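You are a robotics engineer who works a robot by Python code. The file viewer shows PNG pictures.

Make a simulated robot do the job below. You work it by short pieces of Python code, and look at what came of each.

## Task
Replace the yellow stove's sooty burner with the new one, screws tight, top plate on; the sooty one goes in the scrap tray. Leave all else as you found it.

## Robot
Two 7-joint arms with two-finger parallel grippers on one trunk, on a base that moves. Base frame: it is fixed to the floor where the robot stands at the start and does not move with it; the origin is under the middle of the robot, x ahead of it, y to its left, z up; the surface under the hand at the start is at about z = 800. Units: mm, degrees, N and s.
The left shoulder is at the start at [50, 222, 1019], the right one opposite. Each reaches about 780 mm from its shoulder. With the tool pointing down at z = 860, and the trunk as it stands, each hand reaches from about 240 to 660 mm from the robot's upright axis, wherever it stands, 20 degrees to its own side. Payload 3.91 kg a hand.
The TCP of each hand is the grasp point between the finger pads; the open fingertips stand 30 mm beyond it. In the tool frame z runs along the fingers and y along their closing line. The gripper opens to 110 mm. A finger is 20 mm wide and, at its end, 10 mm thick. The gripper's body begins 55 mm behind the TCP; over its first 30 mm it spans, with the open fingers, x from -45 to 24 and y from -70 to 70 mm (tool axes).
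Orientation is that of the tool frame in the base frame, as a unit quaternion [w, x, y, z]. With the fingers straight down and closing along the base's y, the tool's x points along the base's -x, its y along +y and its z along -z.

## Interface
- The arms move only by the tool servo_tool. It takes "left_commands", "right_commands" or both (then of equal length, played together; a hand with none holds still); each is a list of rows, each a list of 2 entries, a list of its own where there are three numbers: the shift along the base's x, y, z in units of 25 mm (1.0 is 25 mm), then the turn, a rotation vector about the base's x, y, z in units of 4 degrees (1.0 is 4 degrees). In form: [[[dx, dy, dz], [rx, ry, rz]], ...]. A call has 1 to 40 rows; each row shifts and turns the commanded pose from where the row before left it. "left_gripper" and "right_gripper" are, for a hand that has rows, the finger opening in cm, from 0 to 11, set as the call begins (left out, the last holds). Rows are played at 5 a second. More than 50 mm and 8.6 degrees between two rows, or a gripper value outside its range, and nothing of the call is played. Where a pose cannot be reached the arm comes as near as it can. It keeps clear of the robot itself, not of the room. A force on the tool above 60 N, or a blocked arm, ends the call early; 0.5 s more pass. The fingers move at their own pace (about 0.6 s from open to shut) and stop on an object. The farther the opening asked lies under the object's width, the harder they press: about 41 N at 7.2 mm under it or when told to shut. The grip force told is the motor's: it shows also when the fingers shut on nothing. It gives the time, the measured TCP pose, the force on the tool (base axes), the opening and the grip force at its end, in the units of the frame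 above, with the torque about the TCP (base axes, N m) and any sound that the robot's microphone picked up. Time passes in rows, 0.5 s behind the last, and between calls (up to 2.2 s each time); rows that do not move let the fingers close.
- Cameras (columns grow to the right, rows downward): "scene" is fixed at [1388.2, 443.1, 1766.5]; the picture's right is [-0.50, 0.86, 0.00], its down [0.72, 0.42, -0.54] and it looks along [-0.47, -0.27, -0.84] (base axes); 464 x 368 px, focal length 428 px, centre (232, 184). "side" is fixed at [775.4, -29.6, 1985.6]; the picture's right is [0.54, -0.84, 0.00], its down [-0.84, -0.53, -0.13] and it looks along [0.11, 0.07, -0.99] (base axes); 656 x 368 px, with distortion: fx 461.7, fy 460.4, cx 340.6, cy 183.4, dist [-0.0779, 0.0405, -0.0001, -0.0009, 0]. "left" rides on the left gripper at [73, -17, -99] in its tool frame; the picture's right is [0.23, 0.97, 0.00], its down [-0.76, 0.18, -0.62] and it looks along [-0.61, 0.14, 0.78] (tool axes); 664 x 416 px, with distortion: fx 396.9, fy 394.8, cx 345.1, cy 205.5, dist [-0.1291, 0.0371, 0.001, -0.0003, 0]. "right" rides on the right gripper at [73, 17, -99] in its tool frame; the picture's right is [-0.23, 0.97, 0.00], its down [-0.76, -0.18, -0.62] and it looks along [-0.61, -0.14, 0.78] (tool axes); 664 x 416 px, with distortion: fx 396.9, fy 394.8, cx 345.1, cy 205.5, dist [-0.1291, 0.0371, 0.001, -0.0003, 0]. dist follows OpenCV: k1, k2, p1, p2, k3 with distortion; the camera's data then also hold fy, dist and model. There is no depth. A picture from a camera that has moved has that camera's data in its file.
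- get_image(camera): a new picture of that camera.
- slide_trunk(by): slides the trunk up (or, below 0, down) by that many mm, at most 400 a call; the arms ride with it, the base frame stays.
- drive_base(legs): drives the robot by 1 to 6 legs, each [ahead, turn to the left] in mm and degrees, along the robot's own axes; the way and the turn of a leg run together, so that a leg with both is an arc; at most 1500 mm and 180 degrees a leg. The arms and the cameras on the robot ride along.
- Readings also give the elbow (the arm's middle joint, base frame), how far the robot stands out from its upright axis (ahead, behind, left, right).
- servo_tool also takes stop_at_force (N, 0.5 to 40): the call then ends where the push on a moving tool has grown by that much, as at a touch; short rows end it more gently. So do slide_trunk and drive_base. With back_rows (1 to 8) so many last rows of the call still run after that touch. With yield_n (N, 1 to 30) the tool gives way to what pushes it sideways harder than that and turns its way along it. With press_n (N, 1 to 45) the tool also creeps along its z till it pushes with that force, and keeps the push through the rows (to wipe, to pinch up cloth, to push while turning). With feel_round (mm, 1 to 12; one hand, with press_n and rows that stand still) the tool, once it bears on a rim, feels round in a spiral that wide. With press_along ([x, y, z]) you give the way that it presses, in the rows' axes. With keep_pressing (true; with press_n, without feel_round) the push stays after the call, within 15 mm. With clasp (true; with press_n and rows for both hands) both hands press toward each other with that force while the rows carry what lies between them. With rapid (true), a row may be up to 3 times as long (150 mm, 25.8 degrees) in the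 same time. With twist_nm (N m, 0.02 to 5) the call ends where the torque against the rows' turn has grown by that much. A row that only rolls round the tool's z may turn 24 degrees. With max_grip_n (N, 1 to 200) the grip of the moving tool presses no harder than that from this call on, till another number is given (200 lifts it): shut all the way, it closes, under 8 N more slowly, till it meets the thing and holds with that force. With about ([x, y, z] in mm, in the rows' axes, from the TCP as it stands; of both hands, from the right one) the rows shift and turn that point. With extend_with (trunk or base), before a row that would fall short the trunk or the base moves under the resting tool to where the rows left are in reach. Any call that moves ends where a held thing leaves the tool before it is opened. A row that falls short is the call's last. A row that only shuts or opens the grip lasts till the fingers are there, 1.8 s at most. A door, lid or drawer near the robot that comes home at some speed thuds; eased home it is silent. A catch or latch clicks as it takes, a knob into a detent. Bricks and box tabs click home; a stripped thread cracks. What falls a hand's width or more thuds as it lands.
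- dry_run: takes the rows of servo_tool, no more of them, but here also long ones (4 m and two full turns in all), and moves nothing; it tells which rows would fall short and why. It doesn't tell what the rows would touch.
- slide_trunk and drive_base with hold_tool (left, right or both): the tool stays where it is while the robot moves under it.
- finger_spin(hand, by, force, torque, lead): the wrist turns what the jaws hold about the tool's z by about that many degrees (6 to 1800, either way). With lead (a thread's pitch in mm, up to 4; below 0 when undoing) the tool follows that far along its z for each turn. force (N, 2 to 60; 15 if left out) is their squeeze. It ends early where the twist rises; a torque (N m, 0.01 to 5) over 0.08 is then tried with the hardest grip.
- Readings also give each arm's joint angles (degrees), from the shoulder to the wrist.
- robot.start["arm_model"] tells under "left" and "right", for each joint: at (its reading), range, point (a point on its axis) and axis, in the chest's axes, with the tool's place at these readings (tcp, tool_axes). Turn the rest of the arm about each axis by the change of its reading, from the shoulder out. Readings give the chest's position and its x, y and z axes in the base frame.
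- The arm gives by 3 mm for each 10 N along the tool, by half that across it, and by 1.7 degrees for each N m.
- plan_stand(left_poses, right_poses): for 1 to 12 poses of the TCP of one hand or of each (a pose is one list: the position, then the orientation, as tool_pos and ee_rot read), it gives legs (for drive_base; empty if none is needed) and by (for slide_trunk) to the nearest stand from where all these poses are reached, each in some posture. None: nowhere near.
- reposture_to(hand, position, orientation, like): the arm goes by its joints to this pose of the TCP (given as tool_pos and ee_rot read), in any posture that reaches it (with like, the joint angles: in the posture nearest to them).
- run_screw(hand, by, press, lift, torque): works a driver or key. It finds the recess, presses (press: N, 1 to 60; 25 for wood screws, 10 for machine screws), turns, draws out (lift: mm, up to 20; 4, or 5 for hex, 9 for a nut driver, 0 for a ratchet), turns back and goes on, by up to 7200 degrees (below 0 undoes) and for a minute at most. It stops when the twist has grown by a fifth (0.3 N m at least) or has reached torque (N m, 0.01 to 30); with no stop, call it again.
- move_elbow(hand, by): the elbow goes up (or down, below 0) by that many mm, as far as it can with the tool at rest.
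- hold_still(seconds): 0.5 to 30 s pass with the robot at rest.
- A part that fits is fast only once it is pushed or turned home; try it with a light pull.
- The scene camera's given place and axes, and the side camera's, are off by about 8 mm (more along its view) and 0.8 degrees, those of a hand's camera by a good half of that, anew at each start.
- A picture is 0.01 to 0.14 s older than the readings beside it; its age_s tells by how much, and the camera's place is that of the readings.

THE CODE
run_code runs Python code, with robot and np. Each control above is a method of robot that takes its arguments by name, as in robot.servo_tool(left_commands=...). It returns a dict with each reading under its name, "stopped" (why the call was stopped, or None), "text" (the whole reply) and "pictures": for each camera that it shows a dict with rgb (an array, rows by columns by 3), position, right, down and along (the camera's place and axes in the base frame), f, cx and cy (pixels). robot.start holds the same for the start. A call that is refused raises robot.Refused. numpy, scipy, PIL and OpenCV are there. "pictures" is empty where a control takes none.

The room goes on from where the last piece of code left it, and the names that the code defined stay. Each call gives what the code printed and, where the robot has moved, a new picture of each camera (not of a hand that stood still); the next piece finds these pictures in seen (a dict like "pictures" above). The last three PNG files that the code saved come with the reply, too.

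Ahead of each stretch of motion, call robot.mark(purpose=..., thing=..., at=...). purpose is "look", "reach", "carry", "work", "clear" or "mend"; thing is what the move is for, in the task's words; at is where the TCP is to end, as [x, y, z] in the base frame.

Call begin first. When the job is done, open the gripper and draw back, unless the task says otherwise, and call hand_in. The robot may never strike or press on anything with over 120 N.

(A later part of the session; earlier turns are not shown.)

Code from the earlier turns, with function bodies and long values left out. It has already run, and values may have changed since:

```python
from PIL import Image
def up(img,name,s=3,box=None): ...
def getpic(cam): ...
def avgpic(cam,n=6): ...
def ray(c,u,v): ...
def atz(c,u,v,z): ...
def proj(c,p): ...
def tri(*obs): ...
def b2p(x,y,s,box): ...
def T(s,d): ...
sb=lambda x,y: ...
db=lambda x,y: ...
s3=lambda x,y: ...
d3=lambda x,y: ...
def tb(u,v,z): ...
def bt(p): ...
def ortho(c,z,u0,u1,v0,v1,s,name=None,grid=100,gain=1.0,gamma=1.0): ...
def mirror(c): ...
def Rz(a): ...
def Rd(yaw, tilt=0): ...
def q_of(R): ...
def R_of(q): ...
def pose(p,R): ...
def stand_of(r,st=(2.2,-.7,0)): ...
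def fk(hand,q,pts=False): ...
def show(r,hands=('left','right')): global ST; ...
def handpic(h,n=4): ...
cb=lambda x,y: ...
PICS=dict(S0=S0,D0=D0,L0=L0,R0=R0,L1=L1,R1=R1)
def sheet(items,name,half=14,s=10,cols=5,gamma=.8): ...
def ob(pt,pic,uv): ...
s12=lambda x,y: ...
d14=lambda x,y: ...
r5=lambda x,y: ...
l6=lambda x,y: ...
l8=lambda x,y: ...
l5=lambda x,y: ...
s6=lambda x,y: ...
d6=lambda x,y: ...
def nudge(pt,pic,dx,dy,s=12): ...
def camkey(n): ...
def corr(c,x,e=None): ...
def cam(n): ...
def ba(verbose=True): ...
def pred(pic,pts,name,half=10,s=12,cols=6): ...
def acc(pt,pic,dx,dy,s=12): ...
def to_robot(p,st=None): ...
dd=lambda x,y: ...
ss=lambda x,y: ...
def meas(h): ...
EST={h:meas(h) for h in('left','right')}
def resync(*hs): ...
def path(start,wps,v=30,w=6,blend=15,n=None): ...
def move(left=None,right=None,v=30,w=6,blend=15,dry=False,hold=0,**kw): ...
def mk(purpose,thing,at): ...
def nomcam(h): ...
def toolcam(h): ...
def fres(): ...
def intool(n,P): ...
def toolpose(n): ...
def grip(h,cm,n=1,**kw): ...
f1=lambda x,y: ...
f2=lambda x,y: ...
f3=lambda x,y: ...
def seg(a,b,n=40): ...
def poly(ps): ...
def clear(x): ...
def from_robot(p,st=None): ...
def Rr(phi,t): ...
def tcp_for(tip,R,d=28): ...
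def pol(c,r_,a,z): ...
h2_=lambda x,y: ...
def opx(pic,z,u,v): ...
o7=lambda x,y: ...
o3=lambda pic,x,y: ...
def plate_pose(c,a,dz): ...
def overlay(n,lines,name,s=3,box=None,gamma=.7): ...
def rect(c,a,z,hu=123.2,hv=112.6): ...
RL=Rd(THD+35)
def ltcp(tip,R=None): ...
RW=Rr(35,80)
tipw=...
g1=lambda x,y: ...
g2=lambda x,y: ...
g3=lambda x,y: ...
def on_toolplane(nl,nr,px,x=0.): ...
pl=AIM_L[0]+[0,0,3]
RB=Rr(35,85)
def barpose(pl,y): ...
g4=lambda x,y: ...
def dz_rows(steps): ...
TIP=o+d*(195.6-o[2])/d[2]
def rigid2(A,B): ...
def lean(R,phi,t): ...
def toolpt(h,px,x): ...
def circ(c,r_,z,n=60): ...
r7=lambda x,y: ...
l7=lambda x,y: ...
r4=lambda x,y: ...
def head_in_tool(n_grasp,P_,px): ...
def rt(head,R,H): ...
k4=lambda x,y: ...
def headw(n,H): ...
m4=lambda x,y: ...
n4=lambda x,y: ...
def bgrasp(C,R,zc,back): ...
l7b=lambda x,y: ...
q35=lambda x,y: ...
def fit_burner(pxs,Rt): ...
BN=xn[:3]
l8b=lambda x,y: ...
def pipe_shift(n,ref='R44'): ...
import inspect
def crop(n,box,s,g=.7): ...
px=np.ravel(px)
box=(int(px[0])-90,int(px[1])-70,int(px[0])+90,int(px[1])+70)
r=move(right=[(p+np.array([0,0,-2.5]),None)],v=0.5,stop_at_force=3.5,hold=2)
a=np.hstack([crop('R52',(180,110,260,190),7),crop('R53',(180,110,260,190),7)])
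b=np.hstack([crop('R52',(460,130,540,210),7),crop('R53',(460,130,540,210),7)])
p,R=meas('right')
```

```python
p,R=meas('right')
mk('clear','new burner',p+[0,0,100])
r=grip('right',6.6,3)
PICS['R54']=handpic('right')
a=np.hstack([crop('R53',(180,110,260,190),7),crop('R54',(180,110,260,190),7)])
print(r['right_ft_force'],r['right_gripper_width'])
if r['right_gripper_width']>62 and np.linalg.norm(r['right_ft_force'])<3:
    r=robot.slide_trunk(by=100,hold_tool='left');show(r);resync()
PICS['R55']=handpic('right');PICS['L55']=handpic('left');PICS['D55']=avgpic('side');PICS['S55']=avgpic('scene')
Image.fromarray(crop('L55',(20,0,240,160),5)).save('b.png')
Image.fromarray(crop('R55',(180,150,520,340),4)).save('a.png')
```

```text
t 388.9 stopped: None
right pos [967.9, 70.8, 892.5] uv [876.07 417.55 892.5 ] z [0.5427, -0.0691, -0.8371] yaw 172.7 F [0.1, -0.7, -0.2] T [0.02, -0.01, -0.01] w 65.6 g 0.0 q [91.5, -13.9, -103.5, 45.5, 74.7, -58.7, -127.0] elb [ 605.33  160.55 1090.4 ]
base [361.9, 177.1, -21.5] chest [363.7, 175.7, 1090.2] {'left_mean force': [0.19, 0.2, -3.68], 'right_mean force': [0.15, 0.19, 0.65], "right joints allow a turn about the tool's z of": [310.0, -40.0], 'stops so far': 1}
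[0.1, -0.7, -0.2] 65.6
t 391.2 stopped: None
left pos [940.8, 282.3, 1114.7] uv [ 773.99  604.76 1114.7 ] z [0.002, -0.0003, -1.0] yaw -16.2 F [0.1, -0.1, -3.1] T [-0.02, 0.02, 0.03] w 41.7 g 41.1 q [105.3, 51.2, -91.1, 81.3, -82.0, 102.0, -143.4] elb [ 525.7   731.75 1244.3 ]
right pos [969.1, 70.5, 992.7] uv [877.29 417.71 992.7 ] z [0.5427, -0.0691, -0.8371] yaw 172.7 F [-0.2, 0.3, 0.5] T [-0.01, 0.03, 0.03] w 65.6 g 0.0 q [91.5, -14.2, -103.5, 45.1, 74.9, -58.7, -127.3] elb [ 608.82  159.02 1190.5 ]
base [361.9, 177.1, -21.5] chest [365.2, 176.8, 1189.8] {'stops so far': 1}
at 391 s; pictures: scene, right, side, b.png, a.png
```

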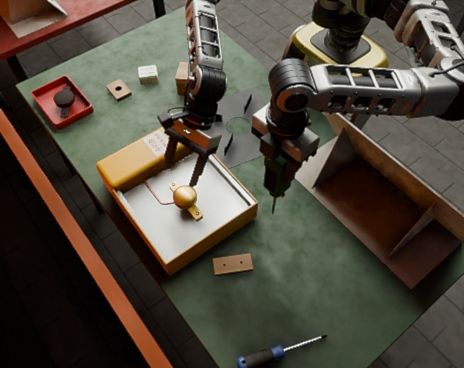

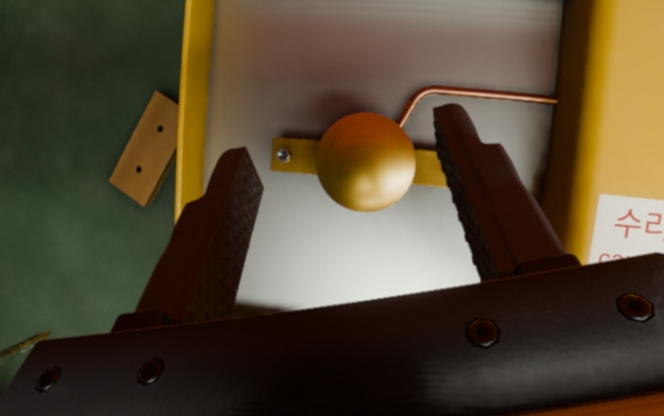

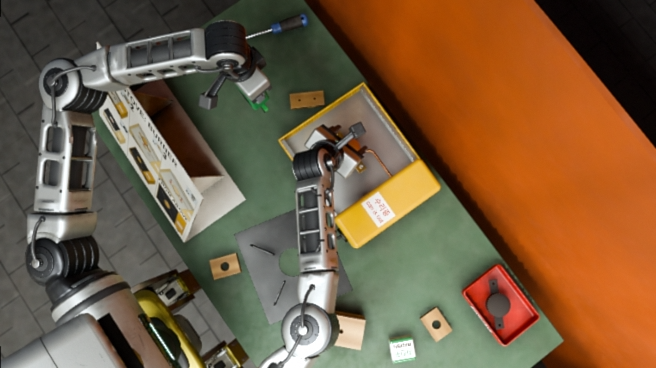

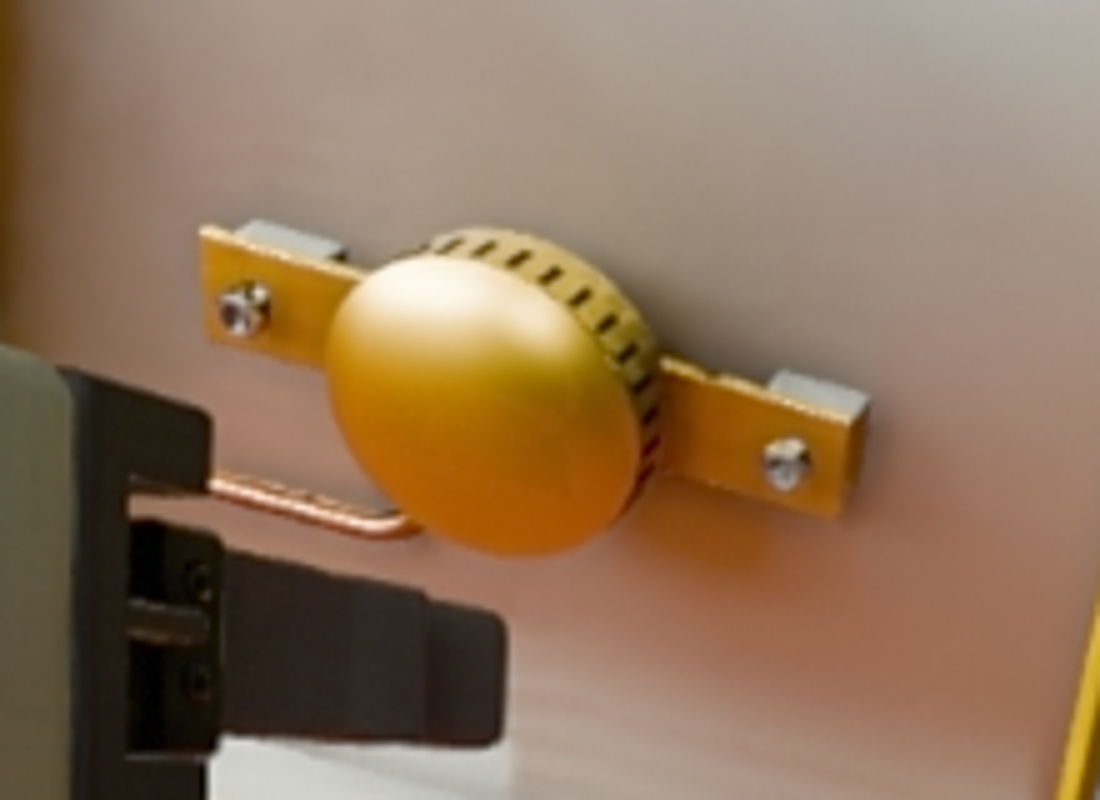

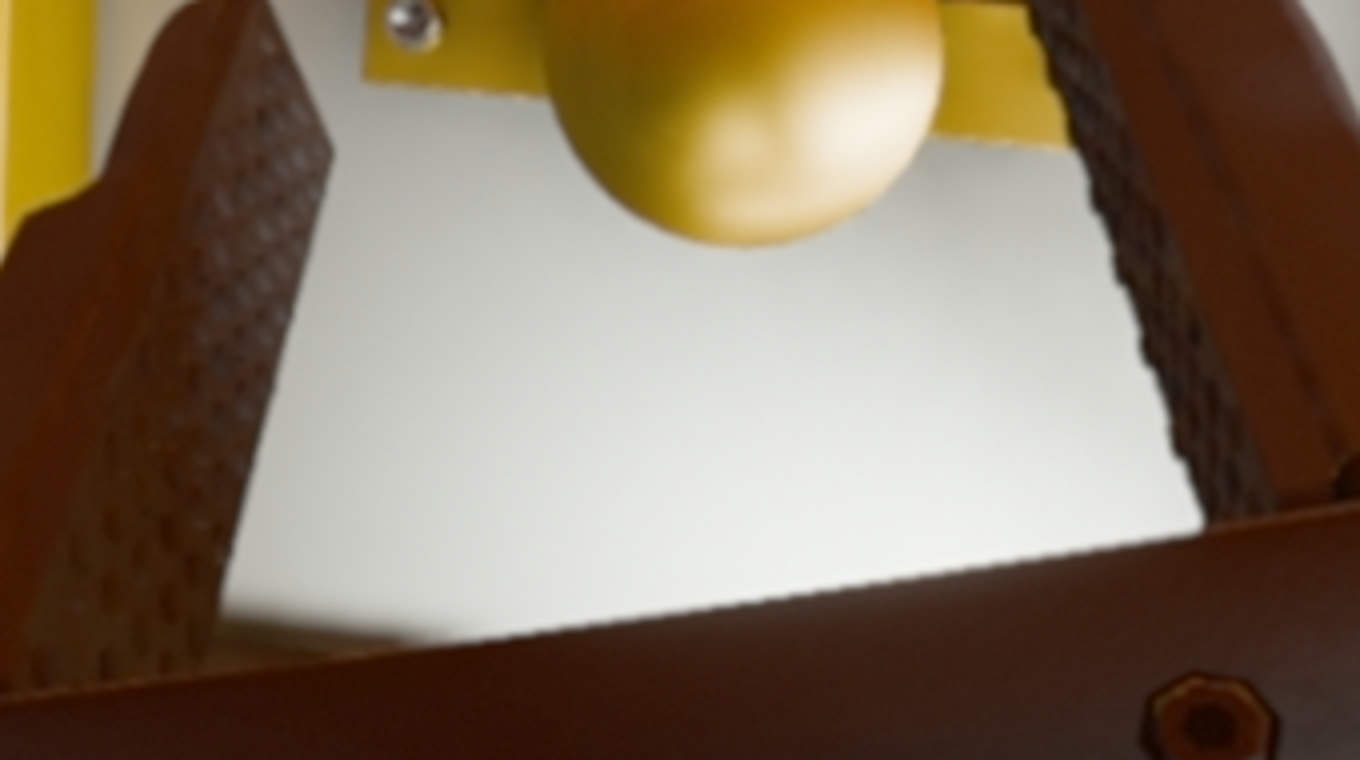

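```python
for k in PICS:
    if k[0] in 'LR' and 'tp' in PICS[k]:
        p,R=toolpose(k);print(k,bt(p).round(1),R[:,2].round(2),'yaw %.1f'%np.degrees(np.arctan2(-R[0,1],R[1,1])))
print(pl, RL, RB)
print(robot.start['arm_model']['right'])
```

```text
L0 [ 302.8  267.1 1052.8] [ 0.  0. -1.] yaw 0.1
R0 [ 339.8  -30.1 1051.5] [-0. -0. -1.] yaw -0.0
L1 [ 303.   267.  1221.7] [ 0.  0. -1.] yaw 0.1
R1 [ 340.3  -29.9 1220.1] [-0.  0. -1.] yaw -0.1
L2 [ 606.6  276.8 1222.7] [ 0. -0. -1.] yaw -45.2
R2 [ 421.9   41.3 1220.9] [ 0.  0. -1.] yaw -45.2
L3 [ 609.6   82.1 1077.2] [ 0.  0. -1.] yaw -67.4
L4 [ 612.    79.3 1002.2] [-0. -0. -1.] yaw -67.9
L5 [ 609.5   78.2 1105.7] [-0. -0. -1.] yaw -67.9
R5 [ 421.2   40.4 1220.7] [-0. -0. -1.] yaw -45.2
L6 [ 735.8  634.3 1156.3] [ 0. -0. -1.] yaw -1.8
R6 [ 578.2  140.8 1220. ] [ 0.  0. -1.] yaw -21.8
R7 [840.1 370.3 947.7] [ 0.31  0.13 -0.94] yaw -156.8
R8 [835.8 369.9 906.8] [ 0.31  0.13 -0.94] yaw -157.0
R9 [836.6 369.1 954.3] [ 0.31  0.14 -0.94] yaw -156.7
L9 [ 736.2  634.4 1156. ] [ 0. -0. -1.] yaw -1.7
R10 [645.  222.2 914.8] [-0.06  0.33 -0.94] yaw -80.4
L10 [ 736.   634.3 1156.2] [ 0. -0. -1.] yaw -1.7
R11 [642.8 222.3 836.5] [-0.06  0.34 -0.94] yaw -80.3
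L12 [ 888.   470.9 1079.5] [-0.  0. -1.] yaw 13.9
R12 [ 720.   300.5 1037.5] [ 0.96  0.23 -0.18] yaw -166.3
L13 [ 885.6  469.3 1059.2] [ 0. -0. -1.] yaw 16.2
R13 [ 720.3  300.5 1037.8] [ 0.96  0.23 -0.18] yaw -166.3
L14 [ 888.3  470.6 1072.2] [-0. -0. -1.] yaw 13.6
R14 [874.7 466.7 972.5] [ 0.97  0.24 -0.09] yaw -166.2
R15 [888.7 443.3 973.4] [ 0.97  0.24 -0.09] yaw -166.2
L15 [ 888.7  470.3 1071.8] [-0.   -0.01 -1.  ] yaw 13.6
L16 [ 888.3  470.9 1072.4] [-0. -0. -1.] yaw 13.5
R16 [ 727.5  373.2 1043.4] [ 0.96  0.23 -0.17] yaw -166.3
L17 [ 889.   471.3 1063. ] [ 0.  0. -1.] yaw 13.5
R17 [ 727.1  373.  1044.4] [ 0.96  0.23 -0.17] yaw -166.3
L18 [ 888.6  471.3 1090.8] [ 0.    0.01 -1.  ] yaw 13.5
R18 [ 727.   373.  1044.2] [ 0.96  0.23 -0.17] yaw -166.3
L19 [ 889.3  470.3 1064.7] [-0.    0.01 -1.  ] yaw 79.7
R19 [ 727.1  373.  1044.2] [ 0.96  0.23 -0.17] yaw -166.3
L20 [ 889.5  470.7 1062.4] [ 0.01  0.01 -1.  ] yaw 79.6
R20 [ 727.3  373.1 1044.6] [ 0.96  0.23 -0.17] yaw -166.3
L21 [ 890.1  471.5 1062.5] [ 0.    0.01 -1.  ] yaw 79.5
R21 [ 727.9  373.1 1044.7] [ 0.96  0.23 -0.17] yaw -166.4
L22 [ 890.   471.2 1074.3] [ 0.    0.01 -1.  ] yaw 79.6
R22 [ 727.9  373.1 1044.6] [ 0.96  0.23 -0.17] yaw -166.4
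L23 [ 881.2  370.5 1076.6] [ 0.02 -0.02 -1.  ] yaw 13.6
R23 [ 727.8  373.3 1044.6] [ 0.96  0.23 -0.17] yaw -166.3
L24 [ 881.7  372.1 1063.1] [ 0.02 -0.03 -1.  ] yaw 13.4
R24 [ 727.8  373.1 1044.7] [ 0.96  0.23 -0.17] yaw -166.3
L25 [ 882.4  372.  1081.1] [ 0.02 -0.03 -1.  ] yaw 13.4
R25 [ 727.9  373.1 1044.6] [ 0.96  0.23 -0.17] yaw -166.4
L26 [ 775.7  603.6 1115.2] [ 0. -0. -1.] yaw -16.2
R26 [728.1 372.6 943.9] [ 0.96  0.23 -0.17] yaw -166.3
R27 [878.6 369.1 917.8] [ 0.52 -0.06 -0.85] yaw 173.6
L27 [ 774.6  603.4 1115.1] [ 0. -0. -1.] yaw -16.2
R28 [876.8 366.  893.2] [ 0.52 -0.06 -0.85] yaw 173.7
R29 [877.4 366.  893.2] [ 0.52 -0.06 -0.85] yaw 173.6
R30 [877.3 364.  922.3] [ 0.52 -0.06 -0.85] yaw 173.6
L30 [ 774.1  603.3 1115.6] [ 0. -0. -1.] yaw -16.2
R31 [776.9  -3.5 865.6] [ 0.48 -0.21 -0.85] yaw 156.8
R32 [797.4  -4.5 860.9] [ 0.48 -0.21 -0.85] yaw 156.9
R33 [797.4  -5.3 849.1] [ 0.48 -0.21 -0.85] yaw 156.9
R34 [797.4  -5.4 849.1] [ 0.48 -0.21 -0.85] yaw 156.9
R35 [875.9 469.8 918.4] [ 0.65 -0.07 -0.76] yaw 173.8
L35 [ 774.3  603.5 1115.8] [ 0. -0. -1.] yaw -16.2
R36 [878.7 469.2 892.4] [ 0.65 -0.07 -0.75] yaw 173.8
R37 [877.1 468.5 891.6] [ 0.66 -0.07 -0.75] yaw 173.8
R38 [875.7 468.6 922.4] [ 0.66 -0.07 -0.75] yaw 173.8
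L38 [ 774.3  603.6 1115.7] [ 0. -0. -1.] yaw -16.2
R39 [ 769.8 -105.9  865.6] [ 0.6  -0.26 -0.75] yaw 156.5
L39 [ 774.3  603.6 1115.4] [ 0. -0. -1.] yaw -16.2
R40 [ 789.2 -109.1  858. ] [ 0.6  -0.26 -0.75] yaw 156.6
R41 [ 790.5 -109.9  848.6] [ 0.6  -0.26 -0.75] yaw 156.6
R42 [ 789.5 -108.8  848. ] [ 0.6  -0.26 -0.75] yaw 156.5
R43 [880.1 417.6 916.9] [ 0.54 -0.06 -0.84] yaw 173.8
R44 [877.9 417.4 895. ] [ 0.54 -0.06 -0.84] yaw 173.8
R45 [877.5 418.1 926.9] [ 0.54 -0.06 -0.84] yaw 173.8
L45 [ 774.4  603.5 1115.7] [ 0. -0. -1.] yaw -16.2
R46 [ 946.  -107.9  850.7] [ 0.45 -0.31 -0.84] yaw 145.6
L46 [ 774.2  603.6 1115.6] [ 0. -0. -1.] yaw -16.2
R47 [793.4 -58.1 876.2] [ 0.54 -0.07 -0.84] yaw 172.6
R48 [794.9 -62.  849.8] [ 0.54 -0.07 -0.84] yaw 172.6
R49 [794.2 -62.  881.1] [ 0.54 -0.07 -0.84] yaw 172.6
R50 [879.6 420.2 915.5] [ 0.54 -0.06 -0.84] yaw 173.4
L50 [ 774.4  603.5 1115.7] [ 0. -0. -1.] yaw -16.2
R51 [878.4 418.6 902.1] [ 0.54 -0.07 -0.84] yaw 172.9
L51 [ 774.4  603.5 1115.6] [ 0. -0. -1.] yaw -16.2
R52 [876.8 419.  893.6] [ 0.54 -0.07 -0.84] yaw 172.9
L52 [ 774.2  603.5 1115.7] [ 0. -0. -1.] yaw -16.2
R53 [876.6 418.6 893.5] [ 0.54 -0.07 -0.84] yaw 172.9
L53 [ 774.1  603.5 1115.7] [ 0. -0. -1.] yaw -16.2
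R54 [876.1 418.1 892.6] [ 0.54 -0.07 -0.84] yaw 172.8
R55 [877.5 418.7 992.6] [ 0.54 -0.07 -0.84] yaw 172.8
L55 [ 775.1  604.5 1114.2] [ 0. -0. -1.] yaw -16.2
[ 997.62  116.32 1072.22] [[-0.97 -0.24  0.  ]
 [-0.24  0.97  0.  ]
 [ 0.    0.   -1.  ]] [[ 0.08  0.24  0.97]
 [ 0.02 -0.97  0.24]
 [ 1.    0.   -0.09]]
{'at': [110.38, 41.47, -65.62, 115.63, -56.98, 115.16, -94.83], 'range': [[-66.0, 170.0], [-23.0, 147.0], [-147.0, 147.0], [2.0, 144.0], [-164.0, 164.0], [-115.0, 115.0], [-172.0, 172.0]], 'point': [[50.0, -157.8, 0.0], [50.0, -222.2, 0.0], [112.7, -281.4, 23.3], [267.5, -405.7, 89.6], [290.8, -328.6, 138.7], [305.8, -152.0, 222.0], [305.8, -152.0, 167.0]], 'axis': [[0.0, -1.0, 0.0], [0.3483, 0.0, -0.9374], [0.7024, -0.6622, 0.261], [-0.5735, -0.3093, 0.7586], [0.0764, 0.9018, 0.4254], [-0.9964, 0.0846, -0.0004], [0.0004, 0.0002, -1.0]], 'slides': [False, False, False, False, False, False, False], 'tcp': [305.8, -152.0, 32.0], 'tool_axes': [[-1.0, 0.0004, -0.0004], [0.0004, 1.0, 0.0002], [0.0004, 0.0002, -1.0]]}
at 391 s; pictures: none, as the robot has not moved
```

```python
a=np.vstack([np.hstack([crop('R14',(0,0,664,416),1),crop('R15',(0,0,664,416),1)]),np.hstack([crop('L14',(0,0,664,416),1),crop('L15',(0,0,664,416),1)]),np.hstack([crop('R16',(0,0,664,416),1),crop('L55',(0,0,664,416),1)])])
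Image.fromarray(a).save('a.png')
for n in ('14','15'):
    pL,RL_=toolpose('L'+n);pR,RR_=toolpose('R'+n);print(n,RL_.T@(pR-pL))
# screws
hL=atz(cam('L55'),*b2p(785,466,5,(20,0,240,160)),869) if True else None
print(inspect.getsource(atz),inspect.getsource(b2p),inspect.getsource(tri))
```

```text
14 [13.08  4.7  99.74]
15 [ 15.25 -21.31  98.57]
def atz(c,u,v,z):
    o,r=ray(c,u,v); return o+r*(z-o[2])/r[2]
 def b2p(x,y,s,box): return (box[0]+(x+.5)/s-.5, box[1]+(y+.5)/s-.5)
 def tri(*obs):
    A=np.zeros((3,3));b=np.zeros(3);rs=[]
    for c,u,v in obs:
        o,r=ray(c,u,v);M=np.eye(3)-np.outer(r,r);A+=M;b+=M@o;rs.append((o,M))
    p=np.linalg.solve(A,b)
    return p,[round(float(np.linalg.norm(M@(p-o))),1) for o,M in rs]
at 391 s; pictures: a.png
```

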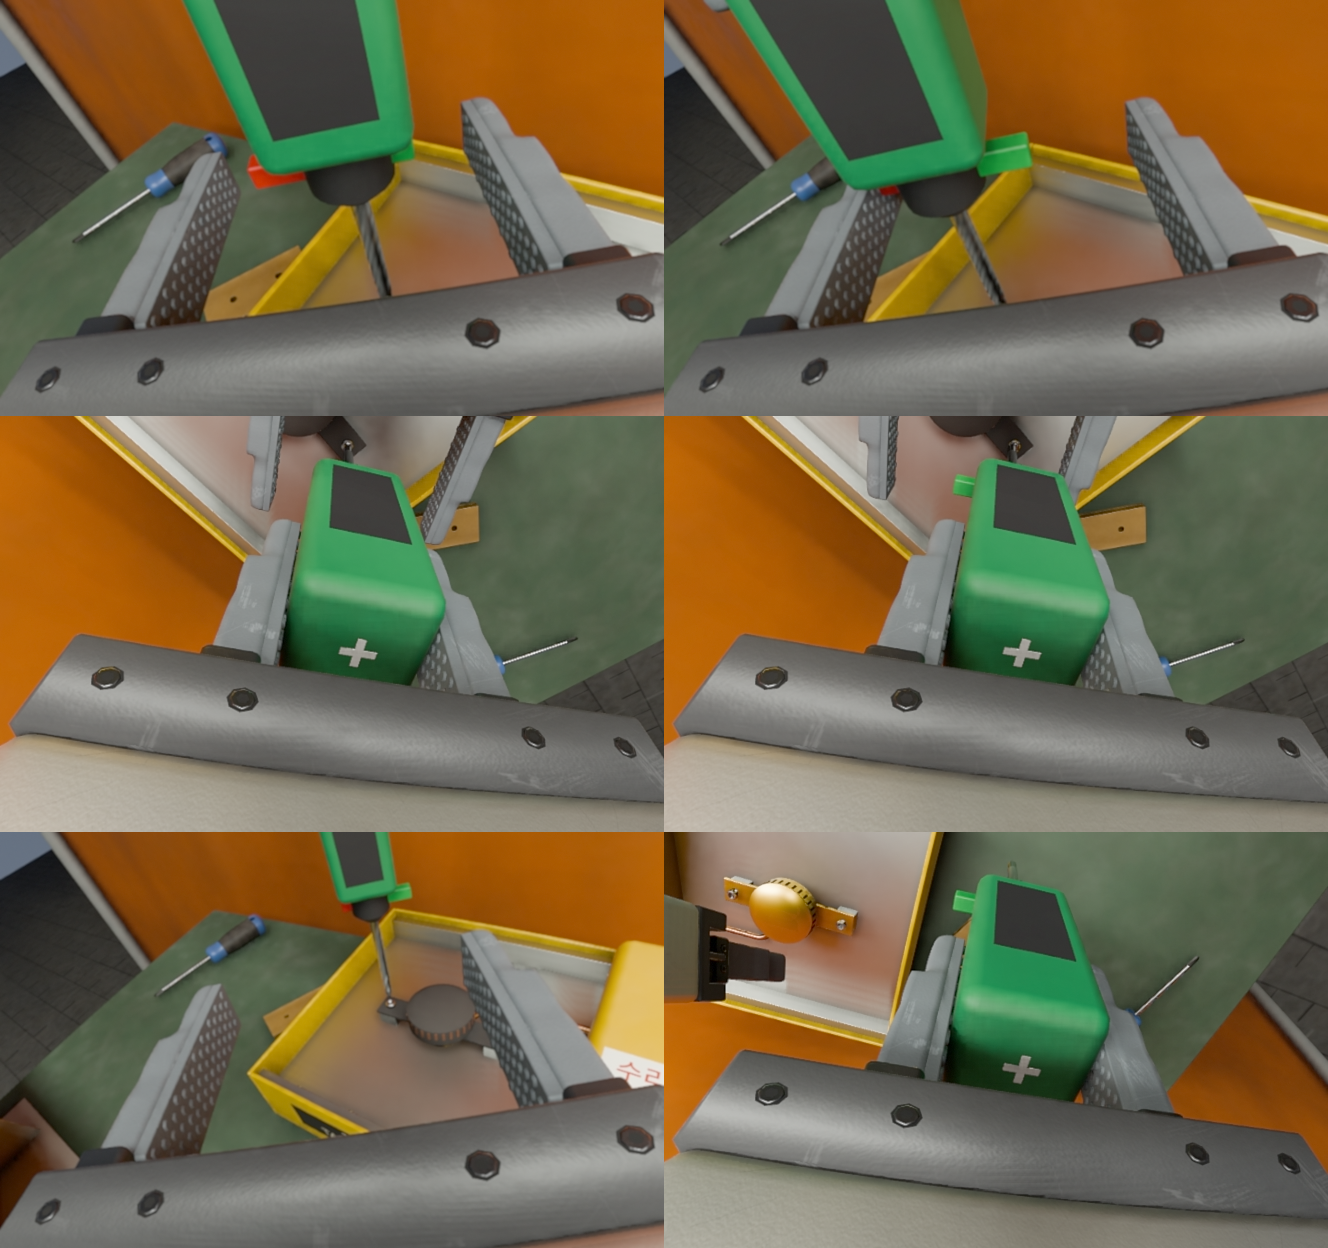

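```python
box=(20,0,240,160)
for z in (868,869,870):
    print(z,bt(atz(cam('L55'),*b2p(785,466,5,box),z)),bt(atz(cam('L55'),*b2p(241,313,5,box),z)),bt(atz(cam('R55'),*b2p(410,20,4,(180,150,520,340)),z)),bt(atz(cam('R53'),211.9,153.4,z)))
pl2=ltcp(tb(889.5,472.4,884));print(pl2,bt(pl2))
pb,_=barpose(pl2,-5)
pre=pb-RB[:,2]*62
print(bt(pb),bt(pre))
r=move(right=[(pre,RB),(pb,RB)],dry=True)
r=move(left=[(pl2+[0,0,25],RL),(pl2,RL)],dry=True)
```

```text
868 [888.88 472.87 868.  ] [886.13 369.86 868.  ] [889.87 473.29 868.  ] [888.73 472.42 868.  ]
869 [888.35 473.18 869.  ] [885.61 370.46 869.  ] [889.88 473.01 869.  ] [888.74 471.94 869.  ]
870 [887.83 473.48 870.  ] [885.09 371.05 870.  ] [889.89 472.72 870.  ] [888.75 471.46 870.  ]
[1000.94  117.65 1079.6 ] [ 889.83  473.2  1079.6 ]
[881.27 461.11 976.32] [830.68 425.68 981.72]
dry 14 every row is in reach
dry 9 every row is in reach
at 391 s; pictures: scene, side
```

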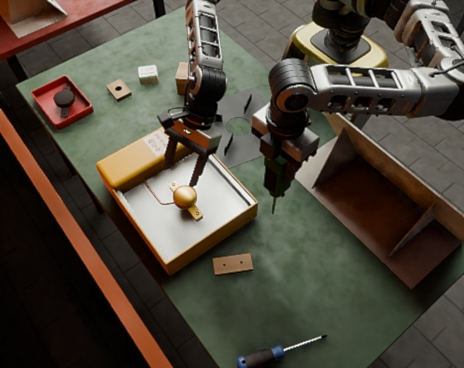

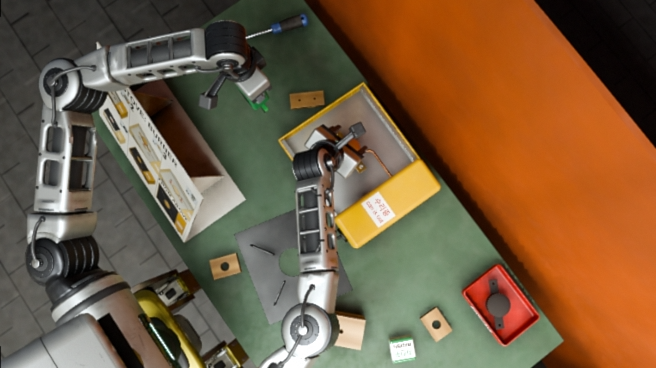

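```python
pl2=ltcp(tb(889.2,472.5,884))
pb,_=barpose(pl2,-5)
pre=pb-RB[:,2]*72
mk('reach',"electric driver's direction bar",pb)
r=move(left=[(tb(880,525,1105),RL),(pl2,RL)],right=[(pre,RB)],right_gripper=8.5)
PICS['R56']=handpic('right');PICS['L56']=handpic('left')
pL,RL_=toolpose('L56');pR,RR_=toolpose('R56');print(RL_.T@(pR-pL))
print(bt(tipw('L56')))
```

```text
t 394.1 stopped: None
left pos [1002.2, 118.2, 1081.8] uv [ 890.8   474.18 1081.8 ] z [-0.0037, -0.0025, -1.0] yaw 13.4 F [1.1, 0.0, -3.8] T [0.02, -0.02, 0.01] w 41.7 g 40.2 q [98.9, 12.9, -92.5, 34.0, -84.5, 97.0, -123.5] elb [ 617.17  559.08 1234.8 ]
right pos [918.5, 92.4, 984.0] uv [822.19 419.73 984.  ] z [0.9666, 0.239, -0.093] yaw -166.1 F [-0.4, 0.2, 0.2] T [-0.02, 0.02, 0.04] w 85.2 g 0.1 q [76.9, 7.2, -110.3, 84.9, -25.6, -48.1, -64.6] elb [ 609.72   53.22 1116.6 ]
base [361.9, 177.1, -21.5] chest [364.1, 176.6, 1190.9] {"left joints allow a turn about the tool's z of": [50.0, -290.0], "right joints allow a turn about the tool's z of": [210.0, -140.0], 'stops so far': 1}
  err left [1.51 0.35 2.2 ] [-0.14  0.21 -0.26]
  err right [-0.14 -0.3   1.4 ] [-0.32  0.27  0.21]
[87.45 -4.23 97.07]
[890.85 472.87 885.75]
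at 394 s; pictures: scene, right, left, side
```

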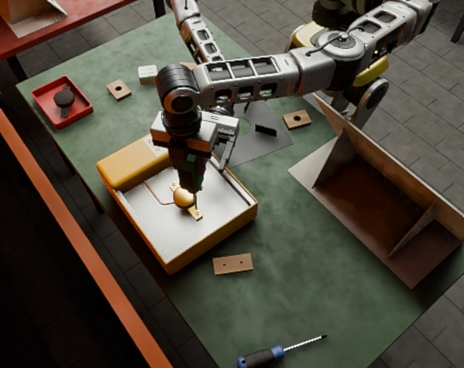

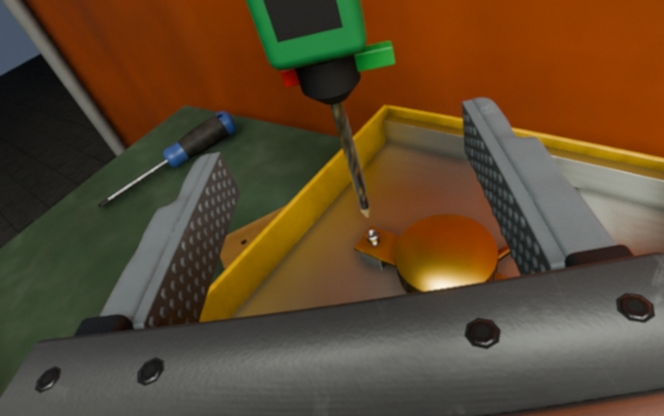

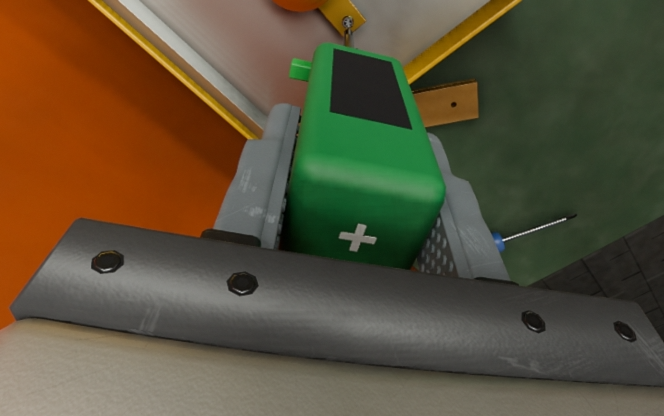

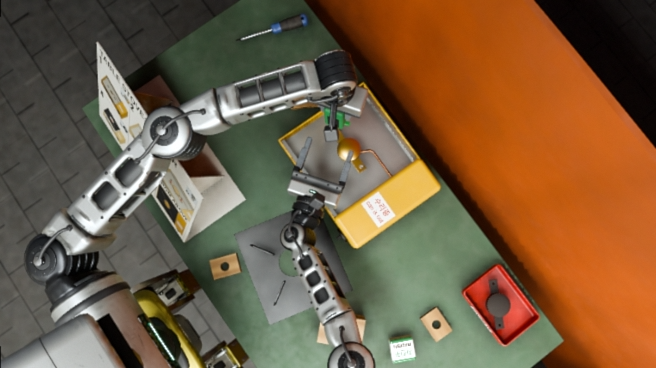

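```python
p,R=EST['right']
p1=p+RB[:,2]*73+[0,0,1.0]
r=move(right=[(p1,None)],v=20)
pL,RL_=meas('left');pR,RR_=meas('right');rel=RL_.T@(pR-pL);print(rel)
p,R=EST['right']
p2=p+RL[:,1]*(23.0-rel[1])
mk('work',"electric driver's direction bar",p2)
r=move(right=[(p2,None)],v=4,stop_at_force=10)
print([l for l in r['text'].split('\n') if 'sound' in l or 'click' in l])
pL,RL_=meas('left');pR,RR_=meas('right');rel=RL_.T@(pR-pL);print(rel)
PICS['R57']=handpic('right');PICS['L57']=handpic('left')
```

```text
t 395.7 stopped: None
right pos [989.1, 110.2, 978.9] uv [881.51 461.96 978.9 ] z [0.9664, 0.2391, -0.0944] yaw -166.1 F [0.4, 0.4, 0.1] T [-0.03, -0.01, 0.01] w 85.2 g 0.1 q [74.3, -4.9, -107.6, 59.3, -28.9, -35.0, -59.5] elb [ 604.5   114.51 1105.  ]
base [361.9, 177.1, -21.5] chest [364.1, 176.5, 1190.9] {"right joints allow a turn about the tool's z of": [220.0, -140.0], 'stops so far': 1}
  err right [-0.15  0.36  1.25] [-0.23  0.27  0.16]
[ 14.08  -3.37 103.07]
t 397.9 stopped: None
right pos [984.2, 136.2, 977.7] uv [867.5  484.41 977.7 ] z [0.9683, 0.2352, -0.0841] yaw -166.3 F [-0.5, -0.5, 0.8] T [-0.02, 0.0, -0.04] w 85.3 g 0.1 q [73.3, -8.0, -107.5, 58.6, -27.7, -37.5, -61.1] elb [ 602.25  129.62 1100.9 ]
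base [361.9, 177.1, -21.5] chest [364.1, 176.5, 1190.9] {"right joints allow a turn about the tool's z of": [190.0, -140.0], 'heard': 'click', 'stops so far': 1}
  err right [ 1.24  0.64 -0.33] [ 0.13 -0.35 -0.15]
['heard: click']
[ 12.97  22.68 104.16]
at 398 s; pictures: scene, right, side
```

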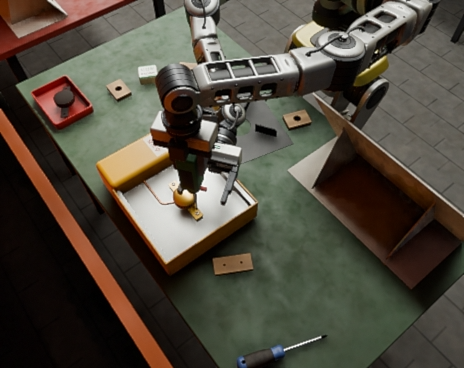

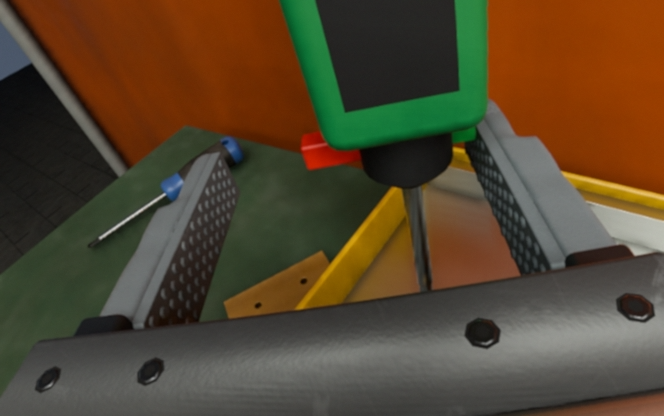

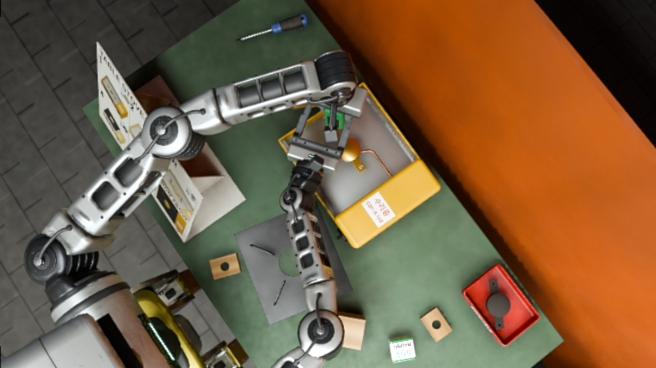

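```python
bR=(345,185,405,265);bL=(318,0,378,80)
a=overlay('R56',[([tipw('L56')],(0,255,255)),([tb(889.2,472.5,870)],(255,0,255))],None,10,bR)
b=overlay('L56',[([tipw('L56')],(0,255,255)),([tb(889.2,472.5,870)],(255,0,255))],None,10,bL)
Image.fromarray(np.hstack([a,b])).save('a.png')
PW2=tb(720,300,1035)
p,R=EST['right']
q1=p-RL[:,1]*14-RB[:,2]*10; q2=p-RL[:,1]*20-RB[:,2]*75
r=move(right=[(q1,None),(q2,None),(PW2,RW)],blend=6,dry=True)
```

```text
dry 11 every row is in reach
at 398 s; pictures: scene, side, a.png
```

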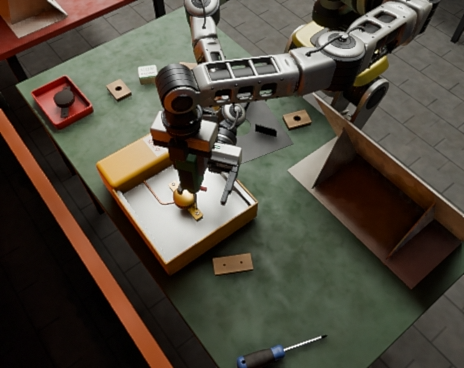

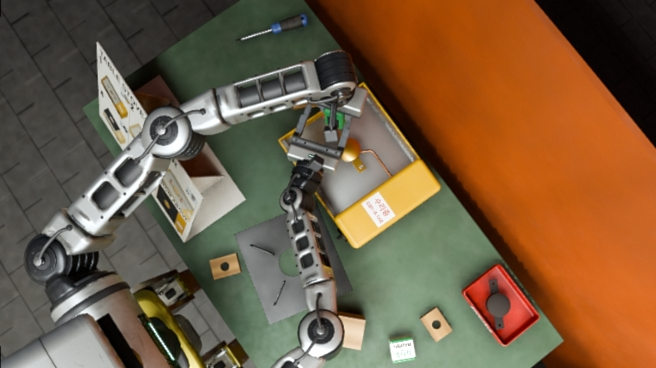

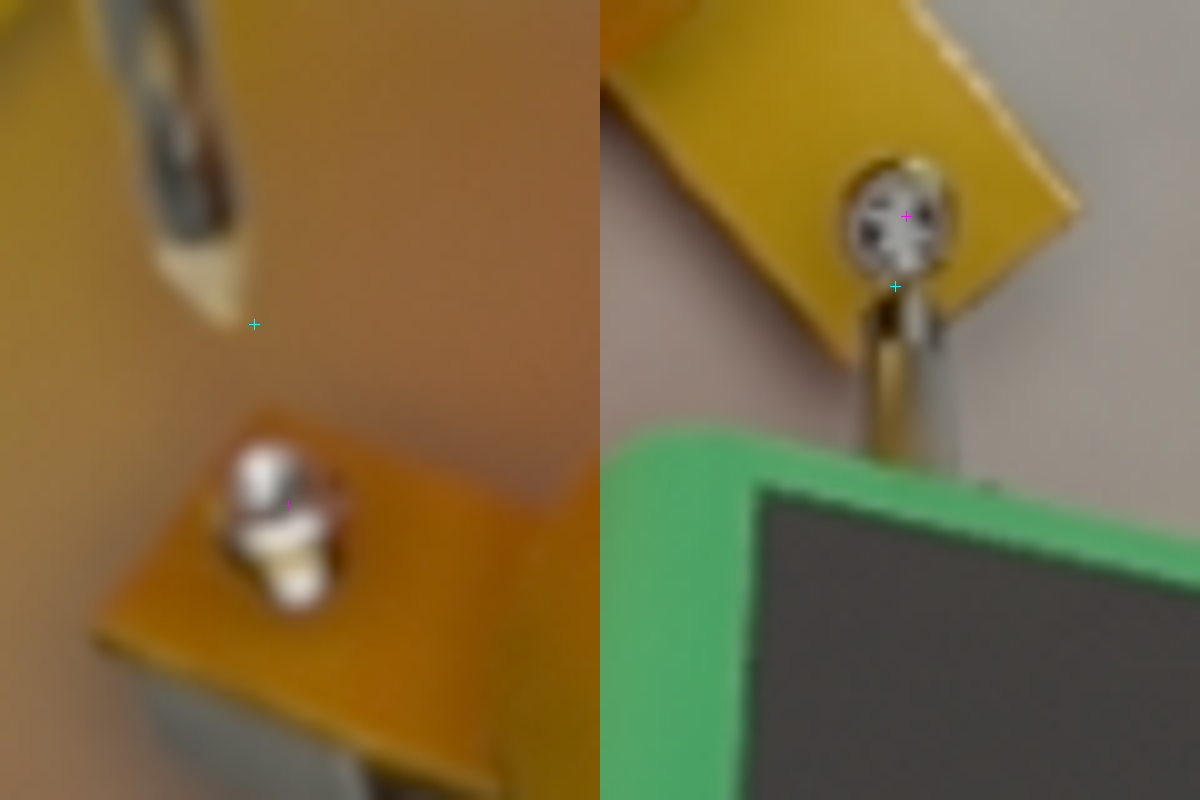

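```python
hd,e1=tri((cam('R56'),*b2p(272,480,10,bR)),(cam('L56'),*b2p(295,226,10,bL)))
tp,e2=tri((cam('R56'),*b2p(232,328,10,bR)),(cam('L56'),*b2p(295,286,10,bL)))
print(bt(hd),e1,bt(tp),e2)
mk('clear',"electric driver's direction bar",PW2)
r=move(right=[(q1,None),(q2,None),(PW2,RW)],blend=6)
PICS['R58']=handpic('right');PICS['L58']=handpic('left')
print(bt(tipw('L58')), bt(EST['left'][0]+EST['left'][1]@TIP))
def tipview(i,hd,s=10):
    ims=[]
    for h in 'RL':
        c=np.ravel(proj(cam(h+i),hd));b=(int(c[0])-30,max(0,int(c[1])-45),int(c[0])+30,max(0,int(c[1])-45)+75);print(h,b)
        ims.append(overlay(h+i,[([tipw('L'+i)],(0,255,255)),([hd],(255,0,255))],None,s,b))
    Image.fromarray(np.hstack(ims)).save('a.png')
d=hd+[0,0,6]-tp;print(d)
p,R=EST['left']
mk('reach','left burner screw',p+d)
r=move(left=[(p+d,None)],v=5)
PICS['R59']=handpic('right');PICS['L59']=handpic('left')
print(bt(tipw('L59')))
tipview('59',hd)
```

```text
[889.53 472.66 872.28] [0.7, 0.7] [890.42 473.39 885.83] [0.7, 0.7]
t 400.6 stopped: None
right pos [778.9, 18.5, 1036.2] uv [ 718.97  300.17 1036.2 ] z [0.9563, 0.2342, -0.1748] yaw -166.2 F [-0.8, 0.2, 0.4] T [0.0, -0.03, 0.01] w 85.2 g 0.0 q [86.7, 33.3, -114.1, 126.9, -17.6, -60.1, -74.3] elb [ 575.66  -78.02 1164.6 ]
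base [361.9, 177.1, -21.5] chest [364.1, 176.6, 1190.6] {"right joints allow a turn about the tool's z of": [280.0, -130.0], 'stops so far': 1}
  err right [-0.89  0.53  1.2 ] [-0.18  0.03  0.09]
[890.62 471.06 885.82] [889.43 472.55 884.66]
[-1.09 -0.36 -7.54]
t 401.7 stopped: None
left pos [1002.2, 116.9, 1073.8] uv [ 891.28  472.97 1073.8 ] z [-0.0057, -0.0027, -1.0] yaw 13.4 F [-0.2, -0.4, -3.7] T [0.02, 0.01, 0.01] w 41.7 g 40.7 q [98.2, 13.2, -92.6, 34.8, -84.6, 96.3, -122.9] elb [ 619.74  564.05 1228.8 ]
base [361.9, 177.1, -21.5] chest [364.1, 176.5, 1190.6] {"left joints allow a turn about the tool's z of": [50.0, -290.0], 'stops so far': 1}
  err left [ 2.15 -0.7   1.08] [-0.11  0.26 -0.18]
[889.94 471.21 877.83]
R (297, 92, 357, 167)
L (318, 0, 378, 75)
at 402 s; pictures: scene, right, left, side, a.png
```

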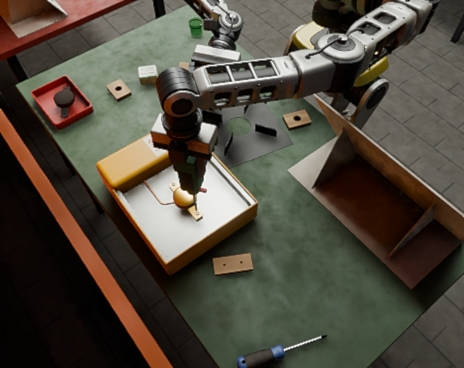

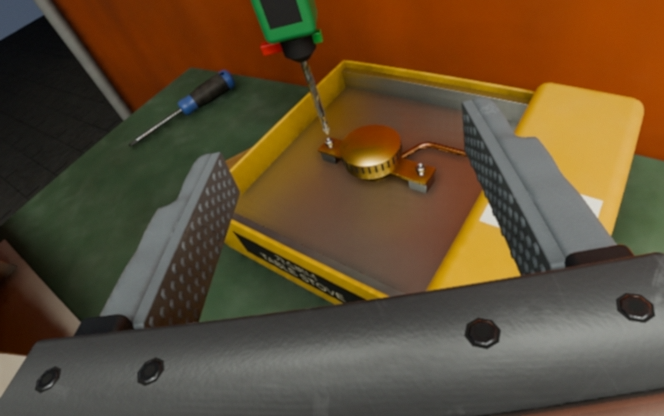

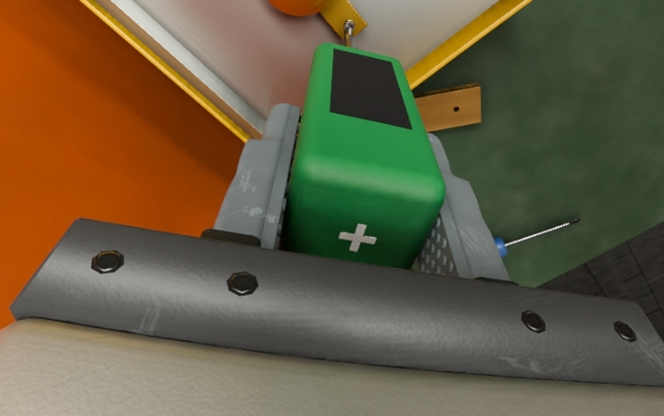

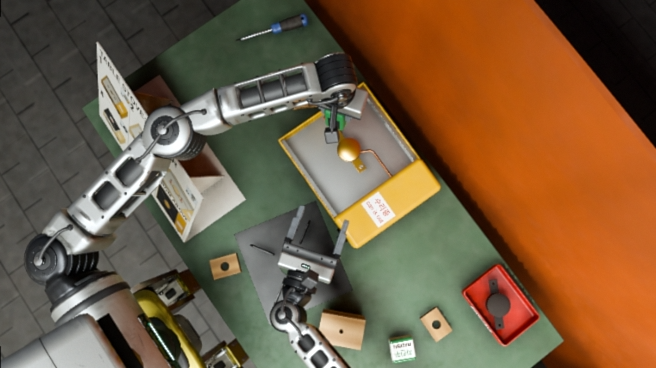

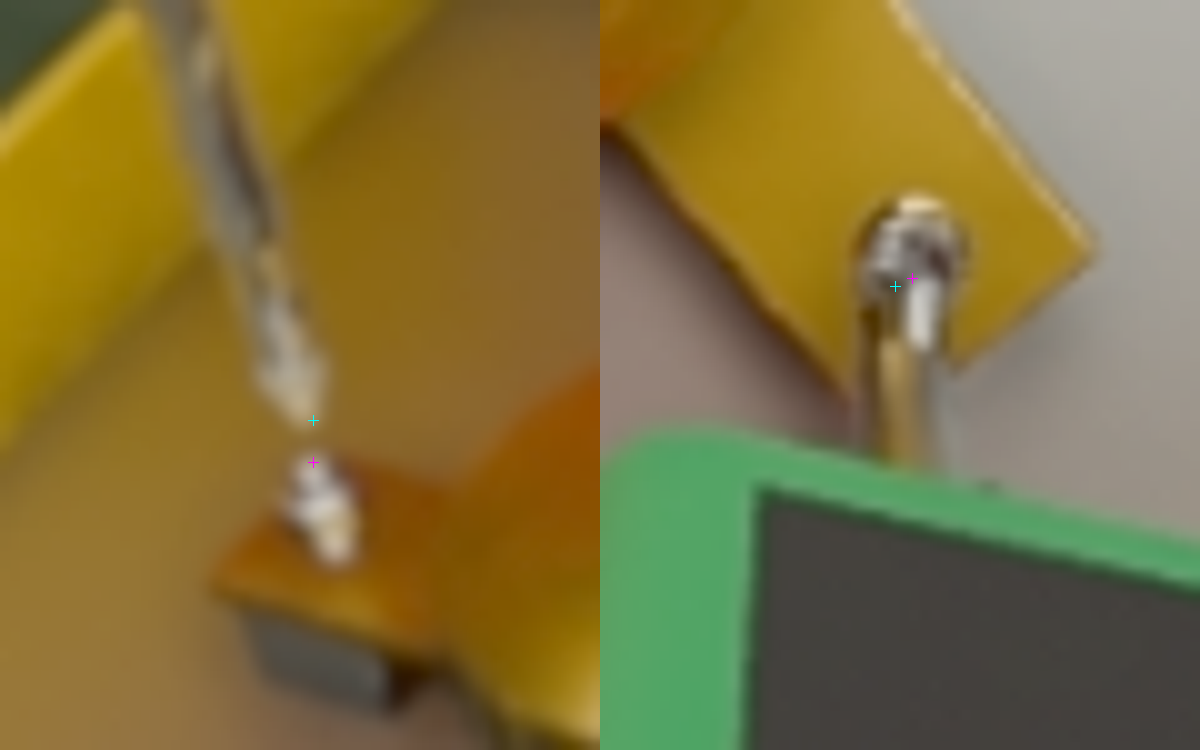

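```python
p,R=meas('left')
mk('work','left burner screw',[p[0],p[1],1060])
r=robot.run_screw(hand='left',by=7200,press=12,lift=8);show(r,('left',));resync('left')
PICS['R60']=handpic('right');PICS['L60']=handpic('left')
print(bt(tipw('L60')))
tipview('60',hd)
```

```text
t 422.9 stopped: the twist has grown
left pos [1002.3, 117.5, 1058.6] uv [ 891.15  473.56 1058.6 ] z [-0.0071, -0.007, -0.9999] yaw 15.1 F [-0.9, 0.1, -5.2] T [0.0, 0.04, 0.05] w 41.7 g 41.1 q [96.8, 14.4, -92.5, 36.9, -84.9, 94.8, -120.4] elb [ 622.04  569.99 1222.4 ]
base [361.9, 177.1, -21.5] chest [364.2, 176.5, 1190.6] {'heard': 'click', 'stops so far': 1, 'turned': 0.0}
[889.93 471.65 863.18]
R (298, 92, 358, 167)
L (318, 0, 378, 75)
at 423 s; pictures: scene, left, side, a.png
```

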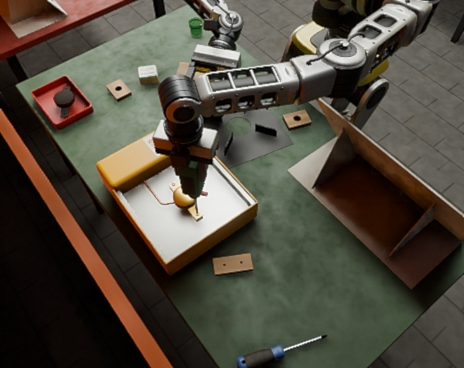

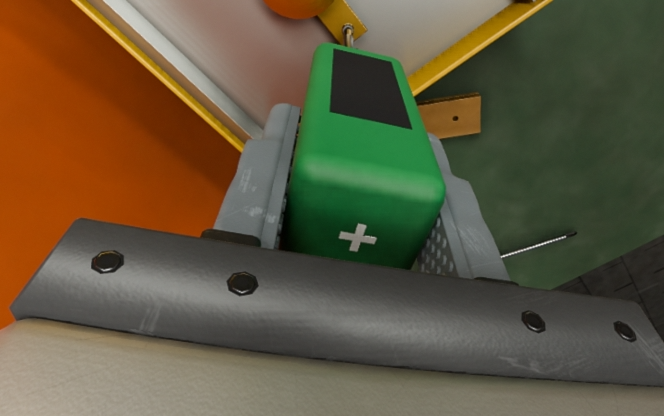

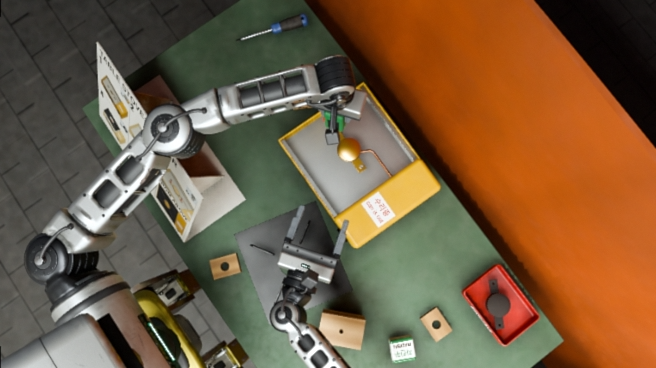

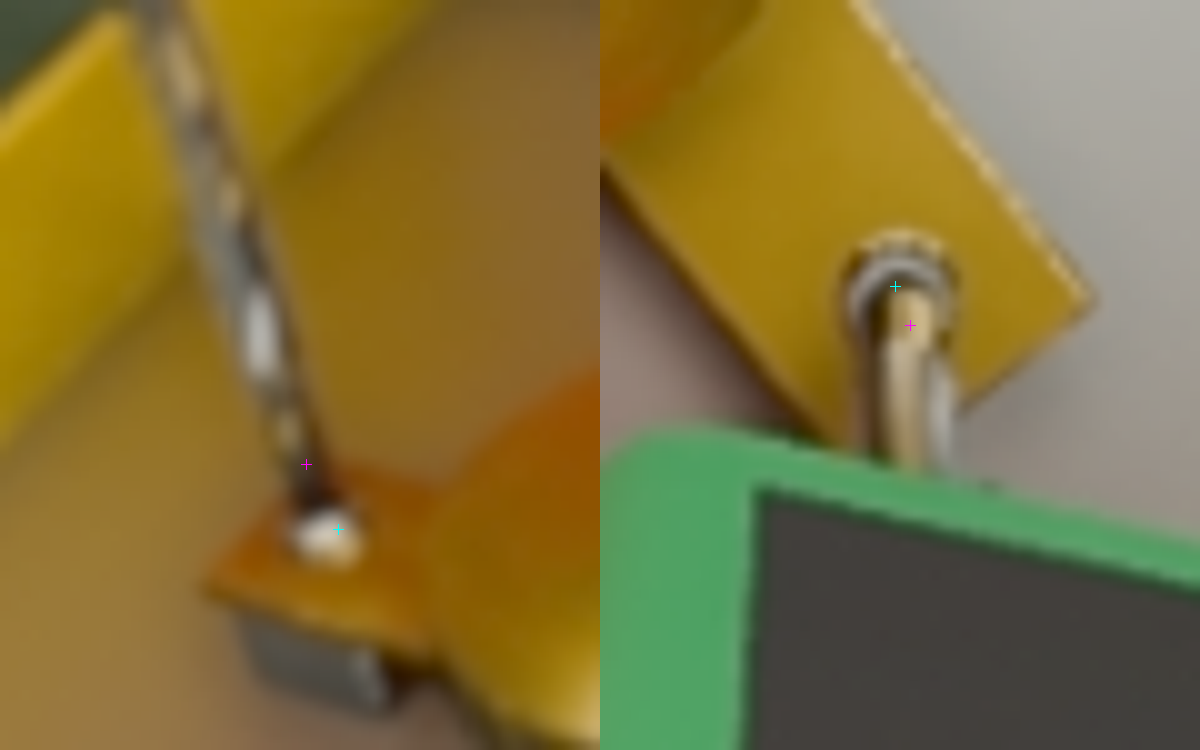

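```python
p,R=EST['left']
mk('clear','left burner screw',p+[0,0,30])
r=move(left=[(p+[0,0,30],None)],v=6,stop_at_force=8)
PICS['R61']=handpic('right');PICS['L61']=handpic('left')
print(bt(tipw('L61')))
bR=(305,115,445,205)
a=np.vstack([crop('R12',bR,7),crop('R61',bR,7)])
Image.fromarray(a).save('a.png')
print(proj(cam('L61'),tb(887,369,870)),proj(cam('R61'),tb(887,369,871)),proj(cam('R59'),tb(889.5,472.6,871)))
```

```text
t 424.7 stopped: None
left pos [999.8, 118.7, 1091.0] uv [ 888.39  473.77 1091.  ] z [-0.0054, -0.0048, -1.0] yaw 15.2 F [0.1, 0.4, -2.8] T [0.03, 0.0, -0.03] w 41.7 g 40.6 q [99.8, 13.1, -92.0, 34.2, -84.5, 98.0, -121.8] elb [ 616.53  563.76 1236.5 ]
base [361.9, 177.1, -21.5] chest [364.0, 176.6, 1190.6] {"left joints allow a turn about the tool's z of": [50.0, -290.0], 'stops so far': 1}
  err left [-2.5  1.2  2.4] [ 0.13 -0.1   0.11]
[887.82 470.85 895.1 ]
[250.21 -92.93] [420.54 164.64] [328.17 138.68]
at 425 s; pictures: scene, left, side, a.png
```

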